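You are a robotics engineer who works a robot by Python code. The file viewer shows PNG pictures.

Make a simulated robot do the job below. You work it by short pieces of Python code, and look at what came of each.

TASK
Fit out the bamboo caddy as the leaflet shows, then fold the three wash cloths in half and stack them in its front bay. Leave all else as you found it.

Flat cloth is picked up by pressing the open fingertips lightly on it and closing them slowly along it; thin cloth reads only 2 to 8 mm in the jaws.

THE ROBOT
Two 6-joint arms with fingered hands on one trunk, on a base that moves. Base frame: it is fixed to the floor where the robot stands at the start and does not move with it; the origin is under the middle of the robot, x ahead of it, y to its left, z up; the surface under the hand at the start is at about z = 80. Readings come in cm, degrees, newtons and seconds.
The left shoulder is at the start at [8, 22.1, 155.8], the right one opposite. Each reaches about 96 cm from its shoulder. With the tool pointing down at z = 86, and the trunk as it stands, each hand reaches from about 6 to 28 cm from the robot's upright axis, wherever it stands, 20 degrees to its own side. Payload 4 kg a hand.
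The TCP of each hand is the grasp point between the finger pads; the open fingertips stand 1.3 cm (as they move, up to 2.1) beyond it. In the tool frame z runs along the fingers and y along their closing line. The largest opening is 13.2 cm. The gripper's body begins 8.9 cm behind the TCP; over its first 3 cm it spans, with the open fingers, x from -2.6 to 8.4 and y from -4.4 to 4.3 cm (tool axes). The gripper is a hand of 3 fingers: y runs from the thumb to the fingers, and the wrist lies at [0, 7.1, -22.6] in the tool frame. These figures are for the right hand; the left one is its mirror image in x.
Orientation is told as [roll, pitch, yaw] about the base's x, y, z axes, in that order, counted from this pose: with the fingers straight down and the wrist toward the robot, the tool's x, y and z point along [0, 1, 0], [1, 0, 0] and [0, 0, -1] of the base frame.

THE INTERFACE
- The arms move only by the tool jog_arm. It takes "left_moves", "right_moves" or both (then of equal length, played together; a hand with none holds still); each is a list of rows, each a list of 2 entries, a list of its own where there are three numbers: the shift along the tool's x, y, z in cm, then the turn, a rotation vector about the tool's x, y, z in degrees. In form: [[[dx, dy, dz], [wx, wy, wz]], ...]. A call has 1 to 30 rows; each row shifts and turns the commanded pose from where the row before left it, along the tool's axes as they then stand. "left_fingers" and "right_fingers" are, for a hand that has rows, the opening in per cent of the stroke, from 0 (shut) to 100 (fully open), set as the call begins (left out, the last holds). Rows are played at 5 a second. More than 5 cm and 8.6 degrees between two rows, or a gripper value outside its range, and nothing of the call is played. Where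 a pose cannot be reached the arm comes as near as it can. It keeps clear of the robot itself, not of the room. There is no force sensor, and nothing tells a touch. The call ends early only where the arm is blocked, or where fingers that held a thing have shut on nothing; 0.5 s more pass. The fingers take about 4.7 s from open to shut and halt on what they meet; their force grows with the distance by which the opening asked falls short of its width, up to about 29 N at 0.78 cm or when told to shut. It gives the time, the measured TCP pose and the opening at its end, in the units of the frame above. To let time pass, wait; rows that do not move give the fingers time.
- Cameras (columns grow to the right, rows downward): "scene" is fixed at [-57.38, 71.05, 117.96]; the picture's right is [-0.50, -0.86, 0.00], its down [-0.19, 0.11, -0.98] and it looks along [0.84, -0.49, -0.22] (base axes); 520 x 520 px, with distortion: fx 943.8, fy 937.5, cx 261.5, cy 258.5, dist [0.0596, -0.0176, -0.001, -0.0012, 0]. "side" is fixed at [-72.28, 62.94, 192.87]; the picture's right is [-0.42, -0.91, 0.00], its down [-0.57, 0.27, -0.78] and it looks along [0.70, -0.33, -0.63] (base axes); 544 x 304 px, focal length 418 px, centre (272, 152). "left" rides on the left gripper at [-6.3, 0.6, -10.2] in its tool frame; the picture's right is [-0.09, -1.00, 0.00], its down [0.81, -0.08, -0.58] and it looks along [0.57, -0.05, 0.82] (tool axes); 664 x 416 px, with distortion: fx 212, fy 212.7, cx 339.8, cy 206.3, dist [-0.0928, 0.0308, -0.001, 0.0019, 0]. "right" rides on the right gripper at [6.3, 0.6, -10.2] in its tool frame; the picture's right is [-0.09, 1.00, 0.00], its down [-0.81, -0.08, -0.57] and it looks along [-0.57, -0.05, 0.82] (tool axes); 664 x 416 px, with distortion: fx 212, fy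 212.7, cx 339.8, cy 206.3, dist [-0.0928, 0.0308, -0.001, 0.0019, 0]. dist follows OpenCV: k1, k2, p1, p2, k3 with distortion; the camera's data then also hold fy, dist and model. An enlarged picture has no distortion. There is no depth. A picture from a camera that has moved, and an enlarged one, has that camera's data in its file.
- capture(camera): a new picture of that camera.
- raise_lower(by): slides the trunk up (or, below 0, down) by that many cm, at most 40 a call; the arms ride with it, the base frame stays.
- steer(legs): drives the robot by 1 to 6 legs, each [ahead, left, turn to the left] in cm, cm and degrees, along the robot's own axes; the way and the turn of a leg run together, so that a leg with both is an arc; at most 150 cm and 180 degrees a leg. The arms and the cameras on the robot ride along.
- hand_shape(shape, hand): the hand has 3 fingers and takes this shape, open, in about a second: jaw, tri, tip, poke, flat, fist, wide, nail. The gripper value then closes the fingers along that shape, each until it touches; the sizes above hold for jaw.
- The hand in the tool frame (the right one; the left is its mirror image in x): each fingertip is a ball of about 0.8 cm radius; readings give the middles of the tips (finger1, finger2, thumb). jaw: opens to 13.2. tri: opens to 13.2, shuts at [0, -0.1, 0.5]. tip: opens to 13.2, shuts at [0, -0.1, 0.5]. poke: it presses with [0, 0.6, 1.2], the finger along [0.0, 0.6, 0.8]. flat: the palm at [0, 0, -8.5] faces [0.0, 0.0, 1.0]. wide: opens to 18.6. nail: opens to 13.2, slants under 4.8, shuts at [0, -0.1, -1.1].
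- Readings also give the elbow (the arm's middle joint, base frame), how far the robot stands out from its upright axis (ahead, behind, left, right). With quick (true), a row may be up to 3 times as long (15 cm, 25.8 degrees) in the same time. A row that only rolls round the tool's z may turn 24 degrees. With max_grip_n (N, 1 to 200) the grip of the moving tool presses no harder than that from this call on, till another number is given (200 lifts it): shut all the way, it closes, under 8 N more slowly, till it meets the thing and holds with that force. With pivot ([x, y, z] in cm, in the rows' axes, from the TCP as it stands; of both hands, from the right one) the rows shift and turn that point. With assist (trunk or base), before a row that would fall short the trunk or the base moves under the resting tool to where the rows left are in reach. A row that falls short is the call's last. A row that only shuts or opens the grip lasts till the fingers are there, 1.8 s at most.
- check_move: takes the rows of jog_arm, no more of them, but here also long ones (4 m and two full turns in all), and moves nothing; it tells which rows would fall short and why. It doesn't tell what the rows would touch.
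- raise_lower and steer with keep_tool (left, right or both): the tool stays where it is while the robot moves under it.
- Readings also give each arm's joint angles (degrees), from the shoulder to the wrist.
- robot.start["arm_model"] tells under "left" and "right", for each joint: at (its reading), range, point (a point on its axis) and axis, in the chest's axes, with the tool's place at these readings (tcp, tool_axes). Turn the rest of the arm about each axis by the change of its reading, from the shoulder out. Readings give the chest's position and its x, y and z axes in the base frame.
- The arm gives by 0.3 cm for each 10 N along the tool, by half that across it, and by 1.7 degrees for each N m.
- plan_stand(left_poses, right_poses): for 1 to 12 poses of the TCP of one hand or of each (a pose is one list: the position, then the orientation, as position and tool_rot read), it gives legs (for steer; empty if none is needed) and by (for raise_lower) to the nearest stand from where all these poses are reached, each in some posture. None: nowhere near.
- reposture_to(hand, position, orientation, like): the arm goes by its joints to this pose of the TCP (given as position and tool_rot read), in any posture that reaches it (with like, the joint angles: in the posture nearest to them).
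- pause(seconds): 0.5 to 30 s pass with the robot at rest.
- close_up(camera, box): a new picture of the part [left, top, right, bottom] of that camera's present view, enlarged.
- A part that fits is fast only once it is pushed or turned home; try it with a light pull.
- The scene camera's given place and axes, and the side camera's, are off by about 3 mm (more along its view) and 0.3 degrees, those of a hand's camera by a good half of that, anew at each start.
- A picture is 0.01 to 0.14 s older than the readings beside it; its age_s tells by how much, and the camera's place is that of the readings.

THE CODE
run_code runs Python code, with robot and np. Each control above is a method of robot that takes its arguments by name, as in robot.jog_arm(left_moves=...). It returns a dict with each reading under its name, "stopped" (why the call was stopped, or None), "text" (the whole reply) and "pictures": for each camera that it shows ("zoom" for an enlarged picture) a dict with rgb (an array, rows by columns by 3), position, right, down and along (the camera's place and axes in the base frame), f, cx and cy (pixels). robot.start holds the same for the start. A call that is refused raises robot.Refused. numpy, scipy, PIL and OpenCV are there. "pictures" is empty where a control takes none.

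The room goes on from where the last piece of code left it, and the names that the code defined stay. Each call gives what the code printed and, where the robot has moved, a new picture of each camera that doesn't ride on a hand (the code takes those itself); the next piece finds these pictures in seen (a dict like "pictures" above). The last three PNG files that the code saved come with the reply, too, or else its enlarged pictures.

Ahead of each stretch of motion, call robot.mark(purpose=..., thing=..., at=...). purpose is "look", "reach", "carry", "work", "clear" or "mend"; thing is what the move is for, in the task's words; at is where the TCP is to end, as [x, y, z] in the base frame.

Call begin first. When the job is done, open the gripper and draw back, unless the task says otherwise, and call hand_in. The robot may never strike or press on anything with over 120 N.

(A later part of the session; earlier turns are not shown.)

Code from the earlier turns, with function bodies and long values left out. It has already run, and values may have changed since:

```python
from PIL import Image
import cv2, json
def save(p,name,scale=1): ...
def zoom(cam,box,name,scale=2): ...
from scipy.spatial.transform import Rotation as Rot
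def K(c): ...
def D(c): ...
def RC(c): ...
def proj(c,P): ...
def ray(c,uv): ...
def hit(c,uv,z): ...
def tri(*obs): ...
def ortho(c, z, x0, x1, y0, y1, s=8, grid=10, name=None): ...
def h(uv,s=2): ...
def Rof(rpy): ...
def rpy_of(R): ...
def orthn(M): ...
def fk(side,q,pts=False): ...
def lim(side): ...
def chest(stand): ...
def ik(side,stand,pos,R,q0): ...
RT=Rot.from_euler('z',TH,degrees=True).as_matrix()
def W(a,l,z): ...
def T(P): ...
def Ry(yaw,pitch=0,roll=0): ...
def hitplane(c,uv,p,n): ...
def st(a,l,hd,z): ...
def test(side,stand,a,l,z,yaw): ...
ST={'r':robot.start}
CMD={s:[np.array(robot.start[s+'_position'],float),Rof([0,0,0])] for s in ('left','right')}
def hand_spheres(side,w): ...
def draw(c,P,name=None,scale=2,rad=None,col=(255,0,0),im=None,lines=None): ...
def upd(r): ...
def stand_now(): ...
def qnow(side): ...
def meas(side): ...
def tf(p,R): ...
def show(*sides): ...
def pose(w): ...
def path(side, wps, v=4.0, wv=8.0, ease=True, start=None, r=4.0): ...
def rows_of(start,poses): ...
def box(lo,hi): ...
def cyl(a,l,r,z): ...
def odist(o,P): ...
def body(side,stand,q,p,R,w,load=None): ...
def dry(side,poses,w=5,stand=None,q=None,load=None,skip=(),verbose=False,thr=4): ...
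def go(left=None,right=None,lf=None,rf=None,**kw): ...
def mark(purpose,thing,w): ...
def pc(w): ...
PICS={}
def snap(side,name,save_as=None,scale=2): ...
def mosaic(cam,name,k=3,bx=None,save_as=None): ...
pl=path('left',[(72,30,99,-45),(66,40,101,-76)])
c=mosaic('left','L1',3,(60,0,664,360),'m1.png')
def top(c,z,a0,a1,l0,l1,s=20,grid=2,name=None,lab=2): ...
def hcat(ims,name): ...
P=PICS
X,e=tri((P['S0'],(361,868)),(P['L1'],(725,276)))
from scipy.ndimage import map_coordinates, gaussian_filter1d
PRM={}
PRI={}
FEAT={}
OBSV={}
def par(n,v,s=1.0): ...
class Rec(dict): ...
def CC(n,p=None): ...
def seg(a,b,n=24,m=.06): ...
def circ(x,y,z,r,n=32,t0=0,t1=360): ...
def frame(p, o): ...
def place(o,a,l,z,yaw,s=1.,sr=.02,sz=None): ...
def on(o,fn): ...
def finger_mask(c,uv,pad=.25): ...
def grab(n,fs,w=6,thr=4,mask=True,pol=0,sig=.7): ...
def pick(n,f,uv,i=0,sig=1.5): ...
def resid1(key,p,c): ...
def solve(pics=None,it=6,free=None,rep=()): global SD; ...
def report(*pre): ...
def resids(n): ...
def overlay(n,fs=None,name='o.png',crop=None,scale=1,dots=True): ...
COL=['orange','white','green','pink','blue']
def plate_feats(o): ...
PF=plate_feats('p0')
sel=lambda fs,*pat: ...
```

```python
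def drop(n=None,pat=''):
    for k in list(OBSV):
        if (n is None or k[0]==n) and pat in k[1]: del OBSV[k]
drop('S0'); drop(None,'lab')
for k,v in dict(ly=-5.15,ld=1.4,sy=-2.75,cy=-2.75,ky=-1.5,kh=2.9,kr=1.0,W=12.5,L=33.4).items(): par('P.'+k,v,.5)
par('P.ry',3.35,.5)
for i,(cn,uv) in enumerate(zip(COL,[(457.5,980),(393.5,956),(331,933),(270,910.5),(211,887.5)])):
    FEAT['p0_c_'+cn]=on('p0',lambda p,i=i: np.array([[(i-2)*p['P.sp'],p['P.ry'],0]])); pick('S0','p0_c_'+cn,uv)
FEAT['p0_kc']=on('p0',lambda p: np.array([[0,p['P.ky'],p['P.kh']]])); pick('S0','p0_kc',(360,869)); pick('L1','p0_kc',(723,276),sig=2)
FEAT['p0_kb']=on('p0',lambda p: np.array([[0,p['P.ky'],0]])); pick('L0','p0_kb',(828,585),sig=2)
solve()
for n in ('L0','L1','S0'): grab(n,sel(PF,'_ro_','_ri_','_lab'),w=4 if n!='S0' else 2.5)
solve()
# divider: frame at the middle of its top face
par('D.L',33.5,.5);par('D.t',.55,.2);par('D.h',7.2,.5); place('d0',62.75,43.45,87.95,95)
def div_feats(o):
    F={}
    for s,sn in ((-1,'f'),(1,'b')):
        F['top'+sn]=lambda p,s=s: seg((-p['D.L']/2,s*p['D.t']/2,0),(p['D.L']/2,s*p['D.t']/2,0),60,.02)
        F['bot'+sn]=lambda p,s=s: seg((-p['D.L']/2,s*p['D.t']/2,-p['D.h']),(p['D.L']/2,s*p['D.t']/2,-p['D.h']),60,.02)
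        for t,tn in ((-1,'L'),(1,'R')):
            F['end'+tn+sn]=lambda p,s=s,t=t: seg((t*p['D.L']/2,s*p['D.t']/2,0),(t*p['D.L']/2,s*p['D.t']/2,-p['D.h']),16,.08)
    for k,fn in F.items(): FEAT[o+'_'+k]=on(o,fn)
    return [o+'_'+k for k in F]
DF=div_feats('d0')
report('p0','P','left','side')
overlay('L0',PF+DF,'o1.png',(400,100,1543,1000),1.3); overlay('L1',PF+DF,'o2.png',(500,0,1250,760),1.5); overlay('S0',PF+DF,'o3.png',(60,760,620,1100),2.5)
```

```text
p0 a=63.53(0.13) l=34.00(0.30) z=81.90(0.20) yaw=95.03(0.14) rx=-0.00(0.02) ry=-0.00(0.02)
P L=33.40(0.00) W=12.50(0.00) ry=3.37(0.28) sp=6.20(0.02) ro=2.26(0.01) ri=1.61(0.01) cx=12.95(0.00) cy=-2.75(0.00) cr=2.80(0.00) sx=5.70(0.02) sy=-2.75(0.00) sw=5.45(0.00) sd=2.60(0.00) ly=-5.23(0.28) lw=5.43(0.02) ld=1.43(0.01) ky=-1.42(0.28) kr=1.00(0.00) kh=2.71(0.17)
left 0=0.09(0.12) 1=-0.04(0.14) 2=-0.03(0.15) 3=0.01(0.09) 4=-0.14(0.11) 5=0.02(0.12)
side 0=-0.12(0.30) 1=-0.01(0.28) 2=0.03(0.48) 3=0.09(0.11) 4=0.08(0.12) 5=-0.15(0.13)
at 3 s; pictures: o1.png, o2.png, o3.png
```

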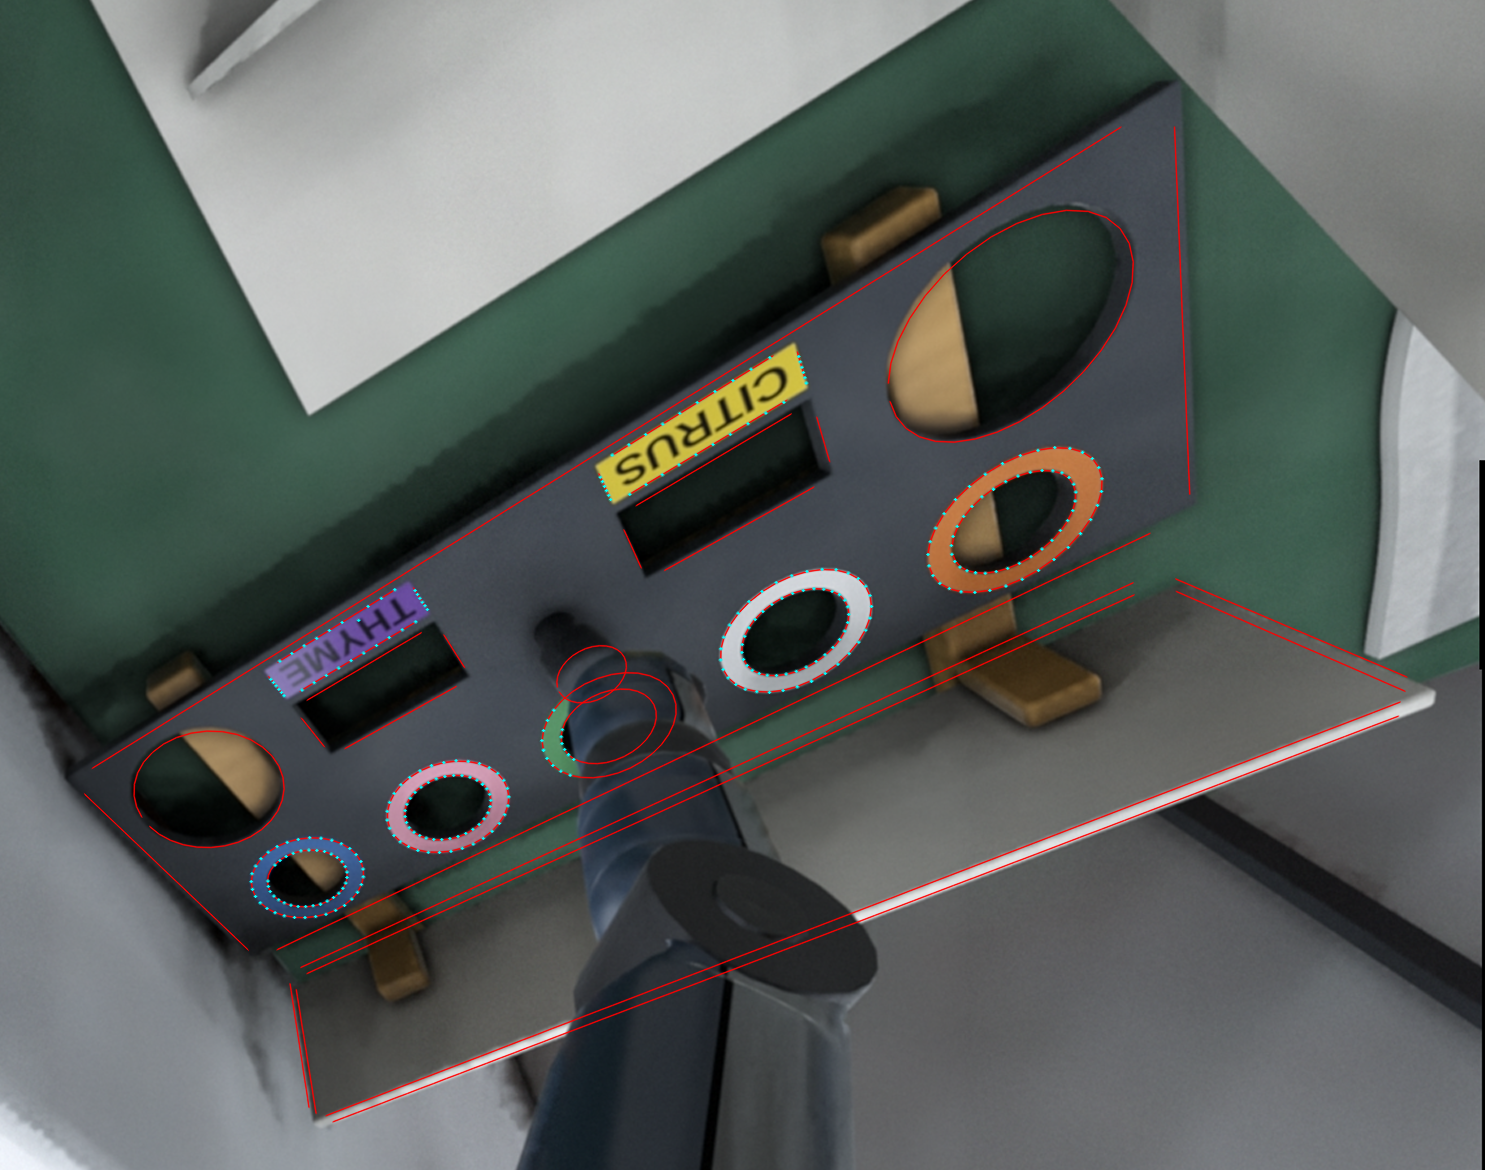

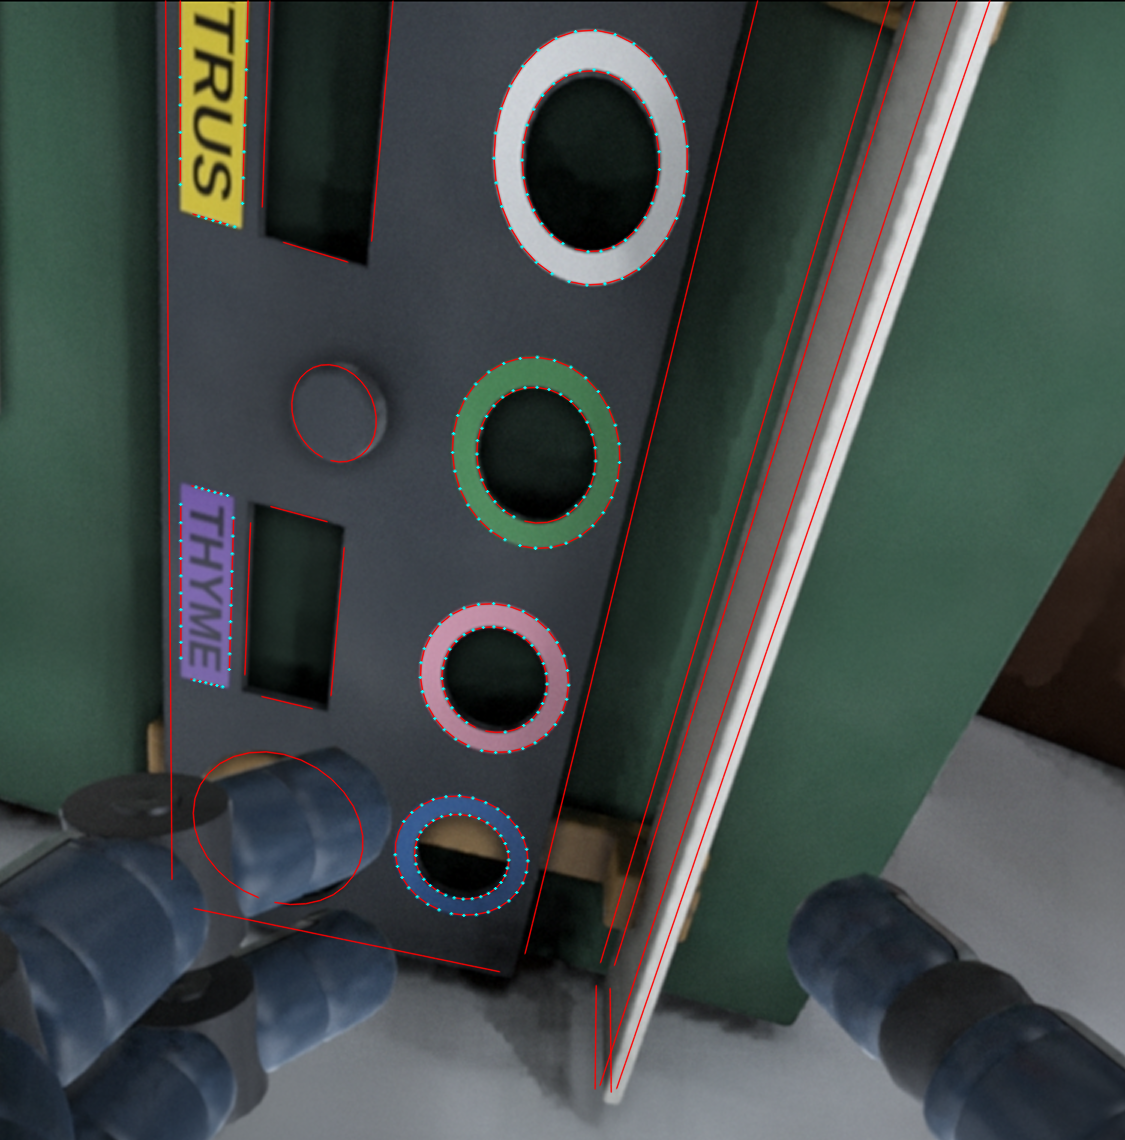

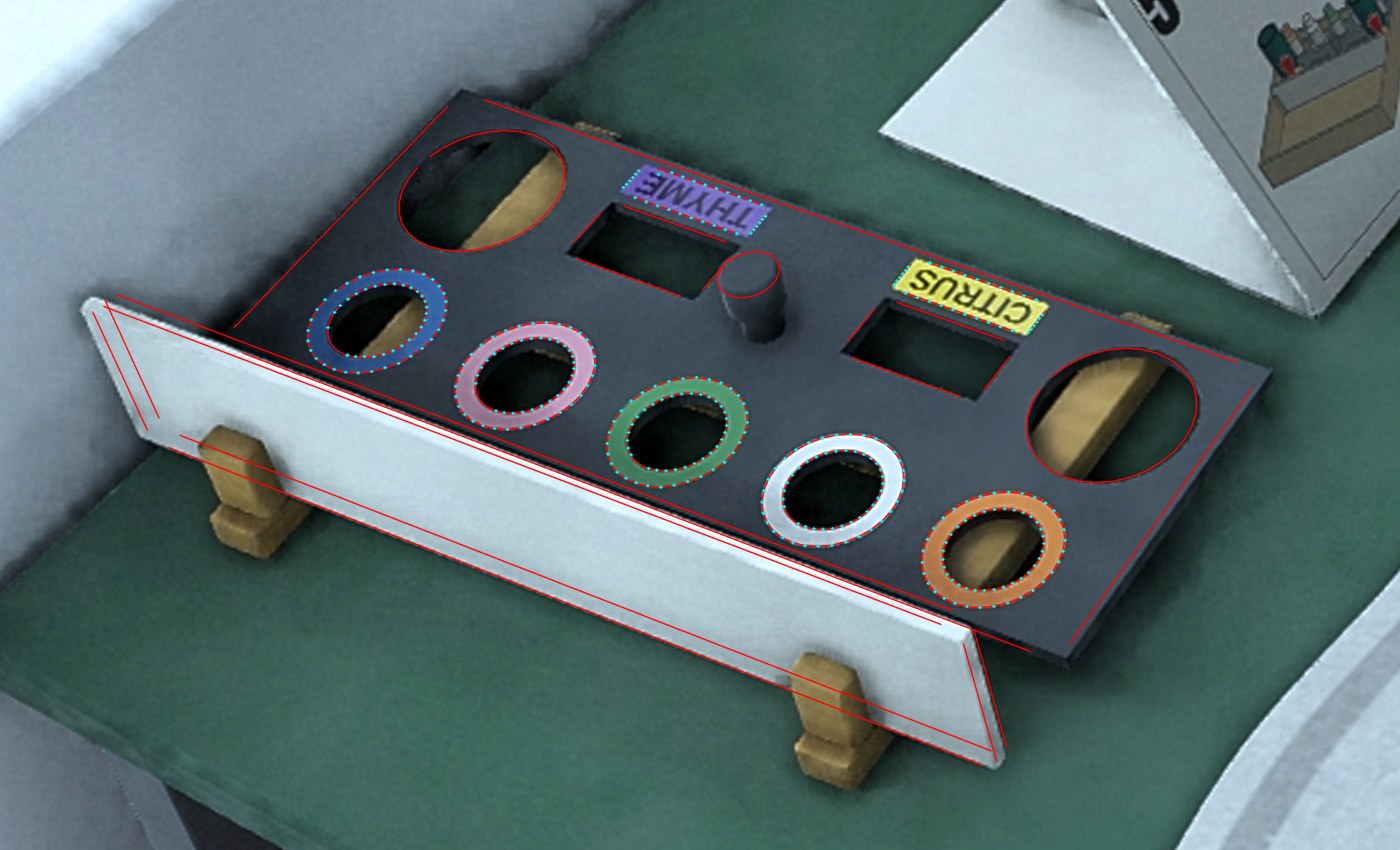

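```python
PRM['d0.l']=43.68; PRM['D.h']=7.0; PRM['D.L']=33.6; PRM['d0.a']=62.7; PRI['d0.rx']=(0,1.5)
for k,v in dict(sy=-2.82,sd=2.66,cy=-2.8,cr=2.82,L=33.6,W=12.6).items(): PRM['P.'+k]=v
PRM['p0.l']-=.1; PRM['P.ry']+=.1
for k in ('ly','sy','cy','ky'): PRM['P.'+k]+=.1
for w in (5,3):
    grab('L0',['d0_topb','d0_botf','d0_endLf','d0_endRf'],w=w,thr=2,sig=1.2); grab('L1',['d0_topb','d0_botf','d0_endRf'],w=w,thr=2,sig=1.2); grab('S0',['d0_topf','d0_botb','d0_endRb','d0_endLf'],w=w,sig=1.2)
    grab('L0',['p0_eF','p0_eB','p0_eL','p0_eR','p0_cupR','p0_cupL','p0_slotLh1','p0_slotRh1','p0_slotLh0','p0_slotRh0','p0_slotLv1','p0_slotRv0','p0_slotRv1'],w=w*.7,thr=1.2,sig=1)
    grab('L1',['p0_eF','p0_eB','p0_slotLh1','p0_slotRh1','p0_slotLh0','p0_slotRh0','p0_slotLv1','p0_slotRv0','p0_knob'],w=w*.7,thr=1.2,sig=1)
    grab('S0',['p0_eF','p0_eR','p0_cupR','p0_cupL'],w=w*.6,thr=1.5,sig=1)
    solve()
report('p0','P','d0','D','left','side')
for n in ('L0','L1','S0'): resids(n)
overlay('L0',None,'o1.png',(400,100,1543,1000),1.3)
c=CC('L1'); p,R=c['tool']; tips=np.array([[-1.2,3.4,.52],[1.2,3.4,.52],[0,-3.48,.38]])@R.T+p
im=draw(c,tips,scale=2,rad=[.8]*3); Image.fromarray(im[900:1600,1100:2400]).save('o2.png')
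```

```text
p0 a=63.56(0.12) l=33.73(0.12) z=81.93(0.19) yaw=95.09(0.13) rx=0.00(0.02) ry=-0.00(0.02)
P L=33.69(0.11) W=12.47(0.04) ry=3.60(0.02) sp=6.20(0.02) ro=2.26(0.01) ri=1.61(0.01) cx=12.96(0.04) cy=-2.61(0.02) cr=2.84(0.01) sx=5.70(0.02) sy=-2.61(0.01) sw=5.43(0.02) sd=2.65(0.02) ly=-4.99(0.02) lw=5.43(0.02) ld=1.43(0.01) ky=-1.19(0.04) kr=1.02(0.02) kh=2.76(0.13)
d0 a=62.69(0.12) l=43.70(0.12) z=87.90(0.18) yaw=95.12(0.14) rx=-0.34(0.28) ry=-0.00(0.02)
D L=33.73(0.11) t=0.49(0.04) h=6.89(0.06)
left 0=0.06(0.12) 1=-0.05(0.14) 2=-0.05(0.15) 3=0.02(0.08) 4=-0.16(0.10) 5=0.07(0.12)
side 0=-0.26(0.28) 1=0.04(0.27) 2=-0.05(0.45) 3=0.02(0.10) 4=0.03(0.11) 5=-0.07(0.12)
L0 p0_ro_orange:32,0.0/0.2 p0_ro_white:32,-0.1/0.1 p0_ro_green:9,0.1/0.1 p0_ro_pink:32,-0.1/0.1 p0_ro_blue:32,-0.0/0.1 p0_ri_orange:32,-0.2/0.2 p0_ri_white:32,0.1/0.1 p0_ri_green:6,0.2/0.2 p0_ri_pink:32,0.2/0.2 p0_ri_blue:30,0.0/0.1 p0_kb:2,-0.2/0.6 p0_labLh0:10,0.1/0.1 p0_labLv0:6,0.0/0.0 p0_labLh1:10,0.3/0.3 p0_labLv1:6,0.1/0.1 p0_labRh0:10,0.2/0.2 p0_labRv0:6,-0.1/0.1 p0_labRh1:10,0.1/0.1 p0_labRv1:6,0.1/0.1 d0_topb:42,-0.2/0.2 d0_botf:40,-0.9/1.1 d0_endLf:16,-0.1/0.4 d0_endRf:16,-0.2/0.2 p0_eF:48,-0.8/0.8 p0_eB:36,-0.6/0.6 p0_eL:24,-0.1/0.2 p0_eR:20,-0.3/0.4 p0_cupR:31,0.1/0.2 p0_cupL:30,-0.0/0.2 p0_slotLh1:10,-0.4/0.4 p0_slotRh1:10,-0.5/0.5 p0_slotLh0:10,-0.1/0.1 p0_slotRh0:10,-0.1/0.1 p0_slotLv1:6,-0.1/0.1 p0_slotRv0:6,-0.3/0.3 p0_slotRv1:5,0.1/0.2
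L1 p0_ro_white:32,0.1/0.1 p0_ro_green:32,0.2/0.2 p0_ro_pink:32,-0.1/0.2 p0_ro_blue:30,-0.1/0.1 p0_ri_white:31,-0.2/0.2 p0_ri_green:28,-0.0/0.1 p0_ri_pink:28,-0.0/0.1 p0_ri_blue:32,-0.1/0.2 p0_kc:2,-0.5/0.5 p0_labLh0:6,-0.1/0.1 p0_labLh1:7,-0.0/0.0 p0_labLv1:6,-0.2/0.2 p0_labRh0:10,-0.1/0.1 p0_labRv0:6,-0.2/0.2 p0_labRh1:10,-0.3/0.3 p0_labRv1:6,0.0/0.0 d0_topb:47,0.3/0.3 d0_botf:45,0.8/0.8 d0_endRf:14,0.7/0.7 p0_eF:27,0.3/0.3 p0_eB:37,0.2/0.3 p0_slotLh1:8,0.3/0.3 p0_slotRh1:9,0.3/0.3 p0_slotLh0:7,-0.0/0.1 p0_slotRh0:10,0.0/0.1 p0_slotLv1:4,0.2/0.2 p0_slotRv0:6,0.3/0.3 p0_knob:25,0.0/0.5
S0 p0_c_orange:2,-0.8/0.8 p0_c_white:2,-0.7/0.7 p0_c_green:2,-0.8/0.8 p0_c_pink:2,-0.7/0.7 p0_c_blue:2,-0.2/0.4 p0_kc:2,-0.6/0.6 p0_ro_orange:32,0.0/0.1 p0_ri_orange:32,0.1/0.1 p0_ro_white:32,-0.0/0.1 p0_ri_white:30,0.2/0.2 p0_ro_green:32,0.1/0.1 p0_ri_green:30,0.1/0.1 p0_ro_pink:32,-0.0/0.1 p0_ri_pink:28,0.1/0.1 p0_ro_blue:32,0.1/0.1 p0_ri_blue:27,0.0/0.1 p0_labLh0:10,-0.2/0.2 p0_labLv0:6,0.1/0.1 p0_labLh1:10,-0.0/0.0 p0_labLv1:6,-0.1/0.1 p0_labRh0:10,-0.1/0.2 p0_labRv0:6,-0.1/0.1 p0_labRh1:10,-0.0/0.0 p0_labRv1:6,0.0/0.0 d0_topf:60,-0.4/0.4 d0_botb:52,-1.1/1.1 d0_endRb:16,-0.3/0.3 d0_endLf:16,-0.0/0.1 p0_eF:46,0.5/0.5 p0_eR:20,-0.1/0.2 p0_cupR:32,-0.1/0.3 p0_cupL:32,0.1/0.6
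at 3 s; pictures: o1.png, o2.png
```

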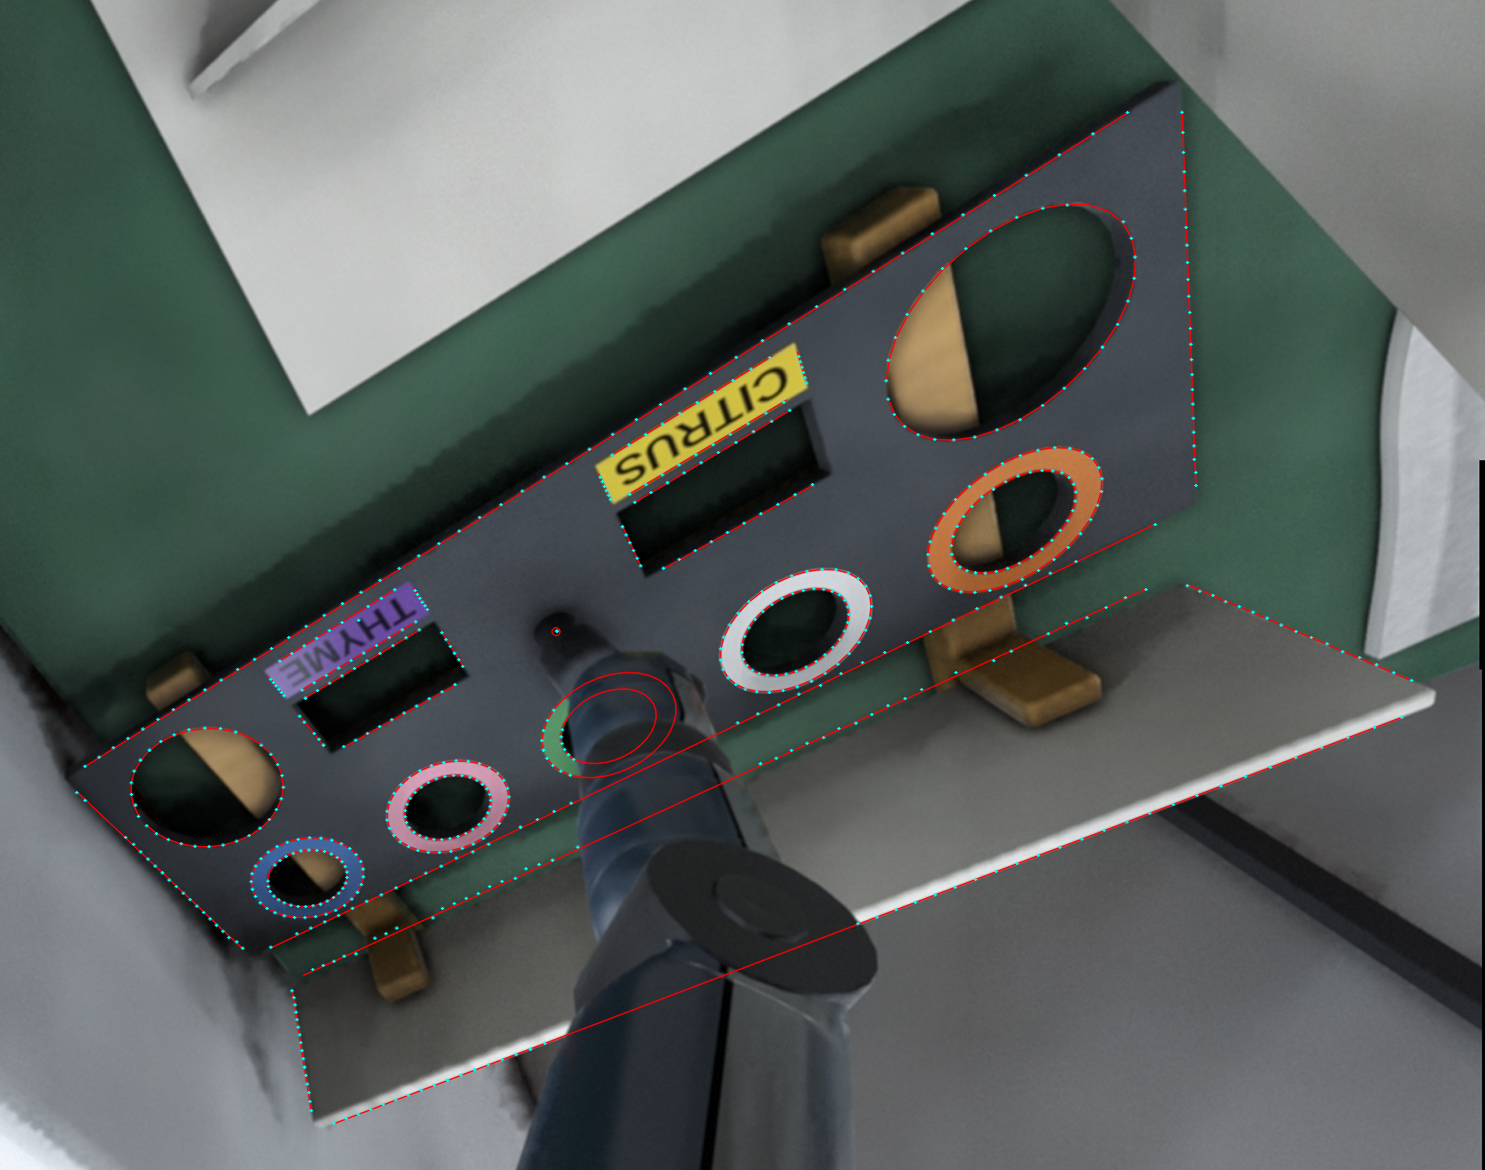

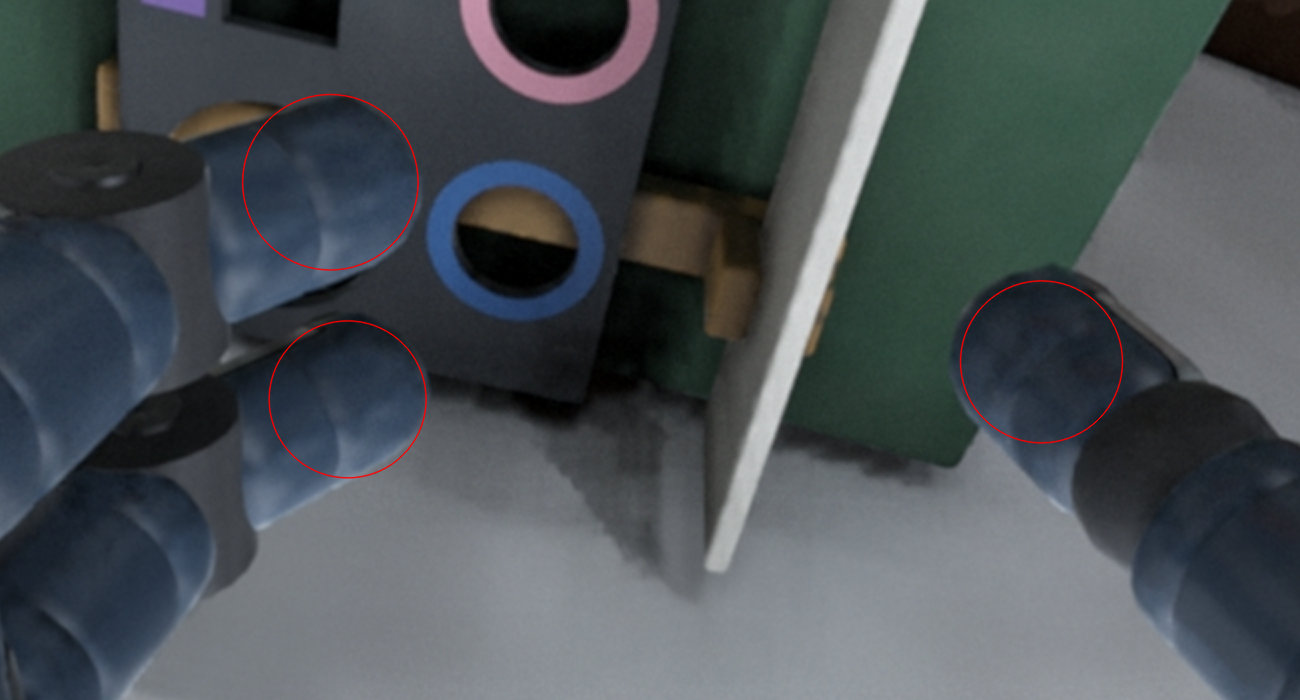

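```python
G=(62.69,43.70,86.5,-84.9)
mark('reach','divider',G)
pl=path('left',[(62.69,43.70,94,-84.9),G],v=3.5,r=3)
dry('left',pl,w=3)
go(left=pl,lf=pc(2.6)); show('left')
def mos(cam,n,k=3,bx=None,save_as=None):
    c=mosaic(cam,n,k,bx,save_as)
    if cam in CMD: c['w']=ST['r'][cam+'_grip_width']
    return c
c=mos('left','L2',3,(130,0,560,340))
overlay('L2',PF+DF,'o1.png',dots=False)
```

```text
left n 7 ikerr 0.00 margin (26.7, 4, 0) maxdq 7 qend [ 66.  23.  50. -42. -62. -97.] {}
left meas [ 62.58  43.67  86.65 -85.    -0.1    0.1 ] cmd [ 62.69  43.7   86.5  -84.9    0.     0.  ] w 2.59 q [ 66.7  21.9  52.2 -41.2 -62.3 -98.1]
t 5.0 stopped None stand [ -0.01   0.18 155.75] -37.5
at 5 s; pictures: scene, side, o1.png
```

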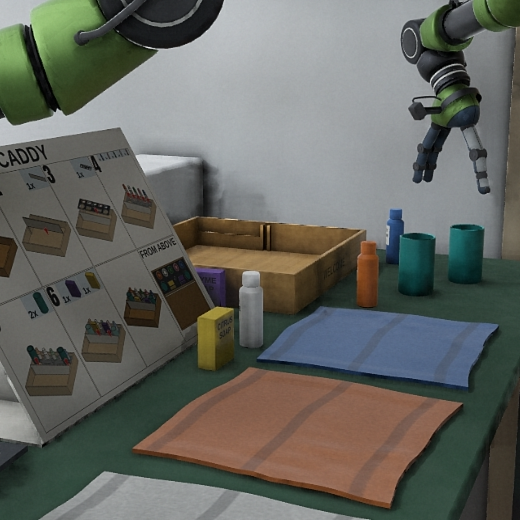

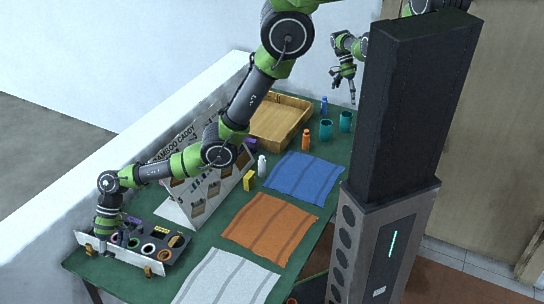

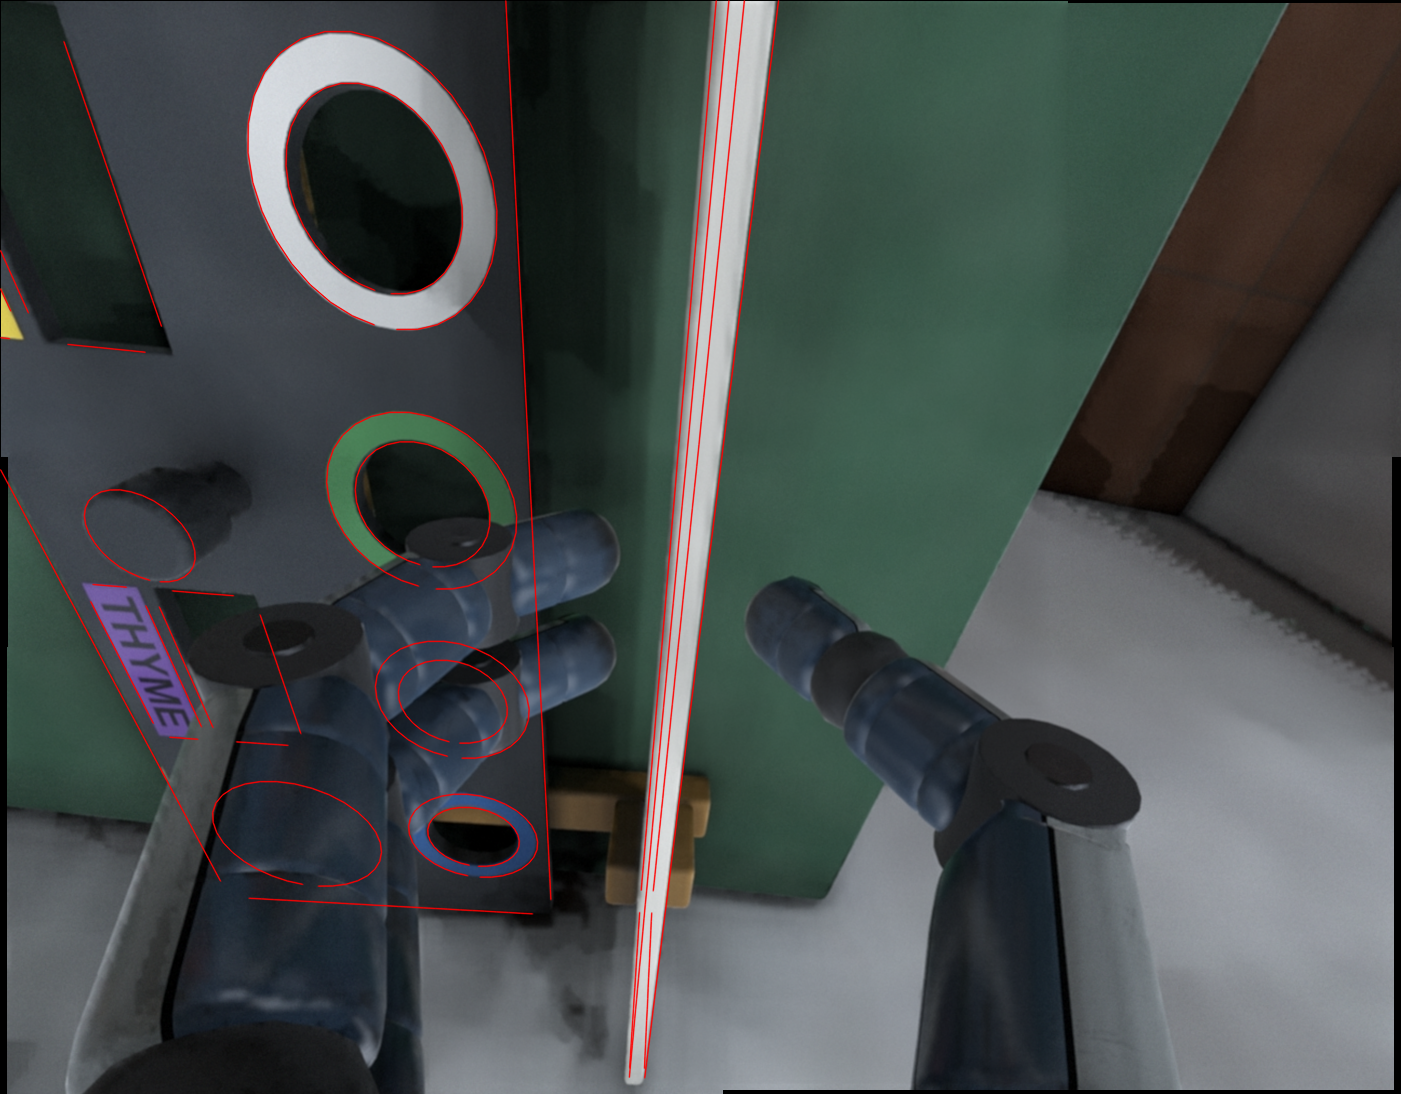

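```python
grab('L2',sel(PF,'_ro_','_ri_','p0_eB','p0_knob'),w=4,thr=2); grab('L2',['d0_topf','d0_topb'],w=5,sig=1.2); solve(rep=('d0','D','p0','left'))
def grip(side,f,n=1,**kw):
    return go(**{side:[tuple(CMD[side])]*n,side[0]+'f':f},**kw)
grip('left',0); show('left'); print(ST['r']['left_fingertips'])
c=mos('left','L3',3,(230,0,460,340))
mark('carry','divider',(59.3,-46.2,86.2))
go(left=path('left',[(62.69,43.70,95,-84.9)],v=2.0)); show('left')
c=mos('left','L4',3,(230,0,460,340)); mos('side','S1',4,(50,150,200,290),'m.png')
hcat([overlay('L3',DF,None,dots=False),PICS['L4']['rgb']],'o1.png')
```

```text
d0 a=62.65(0.11) l=43.68(0.10) z=87.86(0.17) yaw=95.09(0.13) rx=-0.41(0.21) ry=-0.00(0.02)
D L=33.75(0.10) t=0.51(0.01) h=6.87(0.05)
p0 a=63.53(0.10) l=33.70(0.10) z=81.90(0.18) yaw=95.08(0.13) rx=-0.00(0.02) ry=-0.00(0.02)
left 0=0.07(0.10) 1=-0.08(0.13) 2=-0.07(0.14) 3=0.01(0.07) 4=-0.16(0.10) 5=0.08(0.11)
left meas [ 62.55  43.63  86.59 -84.9   -0.2    0.1 ] cmd [ 62.69  43.7   86.5  -84.9    0.     0.  ] w 0.26 q [ 66.8  21.9  52.1 -41.1 -62.2 -98.2]
t 7.1 stopped None stand [  0.01   0.17 155.74] -37.51
[[-1.21, 0.9, 0.49], [1.19, 0.8, 0.49], [0.01, -0.83, 0.28]]
left meas [ 62.53  43.78  95.13 -85.    -0.1    0.1 ] cmd [ 62.69  43.7   95.   -84.9    0.     0.  ] w 0.22 q [  66.9   17.9   72.8  -37.   -75.1 -109.5]
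t 9.0 stopped None stand [ -0.     0.19 155.74] -37.5
at 9 s; pictures: scene, side, m.png, o1.png
```

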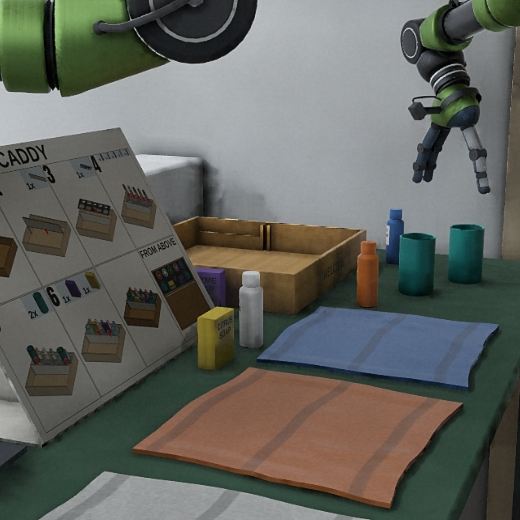

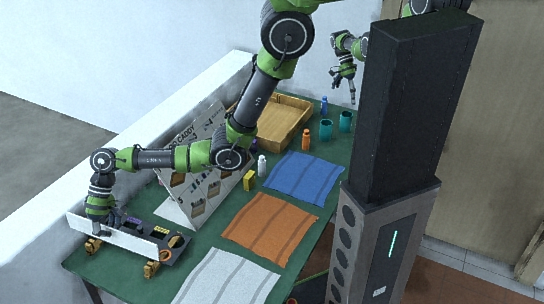

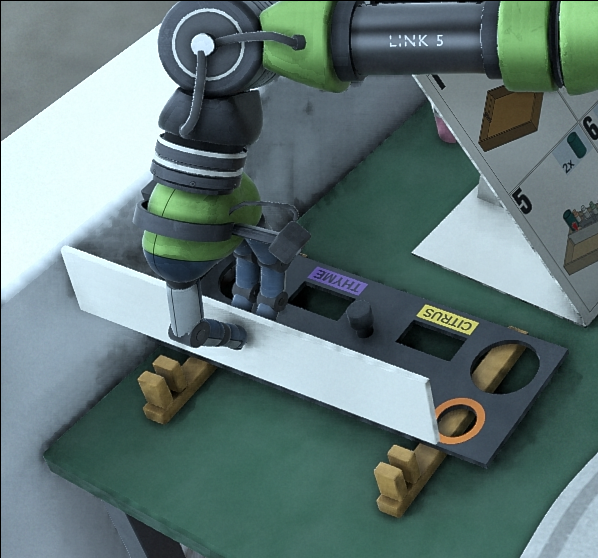

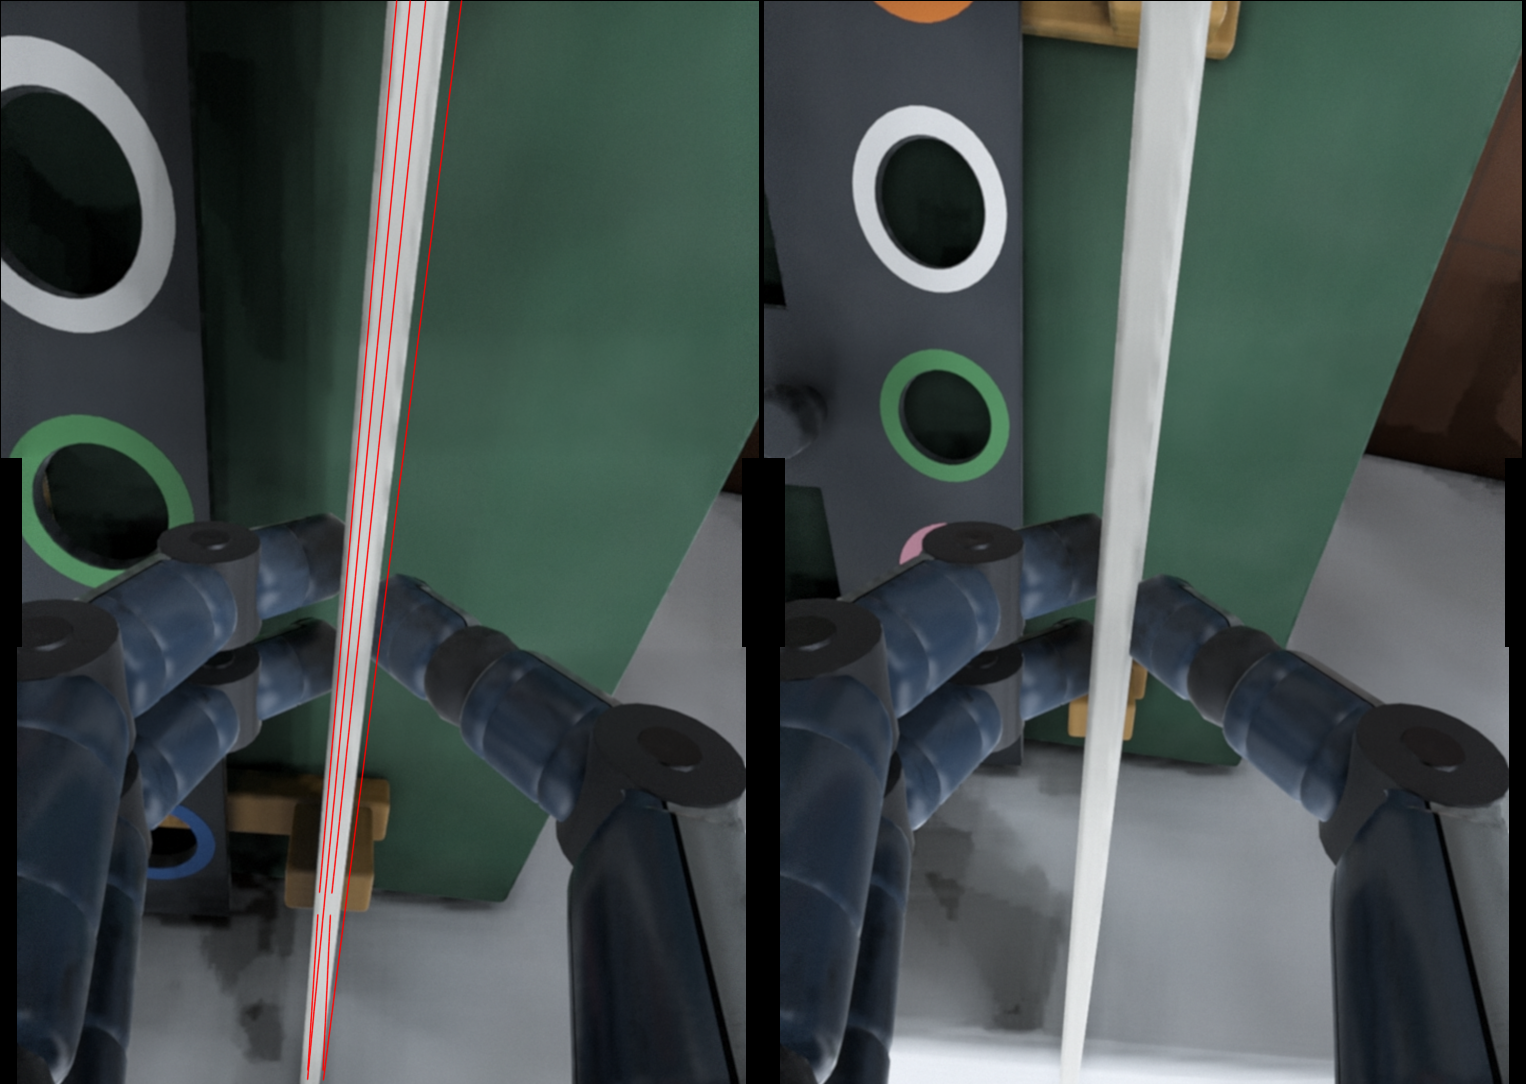

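```python
place('d1',62.65,43.7,96.35,95.1,s=.5,sr=4); DF1=div_feats('d1')
PICS['S1']['rgb'].shape
for nm,t,s_,z in (('cRt',1,0,0),('cLt',-1,0,0),('cRb',1,1,1),('cLb',-1,1,1)):
    FEAT['d1_'+nm]=on('d1',lambda p,t=t,s_=s_,z=z: np.array([[t*p['D.L']/2,s_*p['D.t']/2,-z*p['D.h']]]))
pick('S1','d1_cRt',(64,248),sig=2);pick('S1','d1_cLt',(428,378),sig=2);pick('S1','d1_cRb',(81,308),sig=2);pick('S1','d1_cLb',(437,445),sig=2)
fr=lambda n:n.startswith('d1.')
solve(['S1'],free=fr,rep=('d1',))
grab('L4',['d1_topf'],w=14,pol=0,mask=False); grab('L4',['d1_topb'],w=14,mask=False); solve(['S1','L4'],free=fr,rep=('d1',))
overlay('S1',DF1,'o1.png',(40,200,480,480),3); overlay('L4',DF1,'o2.png')
```

```text
d1 a=62.72(0.28) l=43.43(0.21) z=96.38(0.36) yaw=95.14(0.34) rx=3.87(1.33) ry=-0.16(0.50)
d1 a=62.46(0.13) l=43.51(0.01) z=96.80(0.16) yaw=95.04(0.05) rx=4.55(1.19) ry=-0.31(0.39)
at 9 s; pictures: o1.png, o2.png
```

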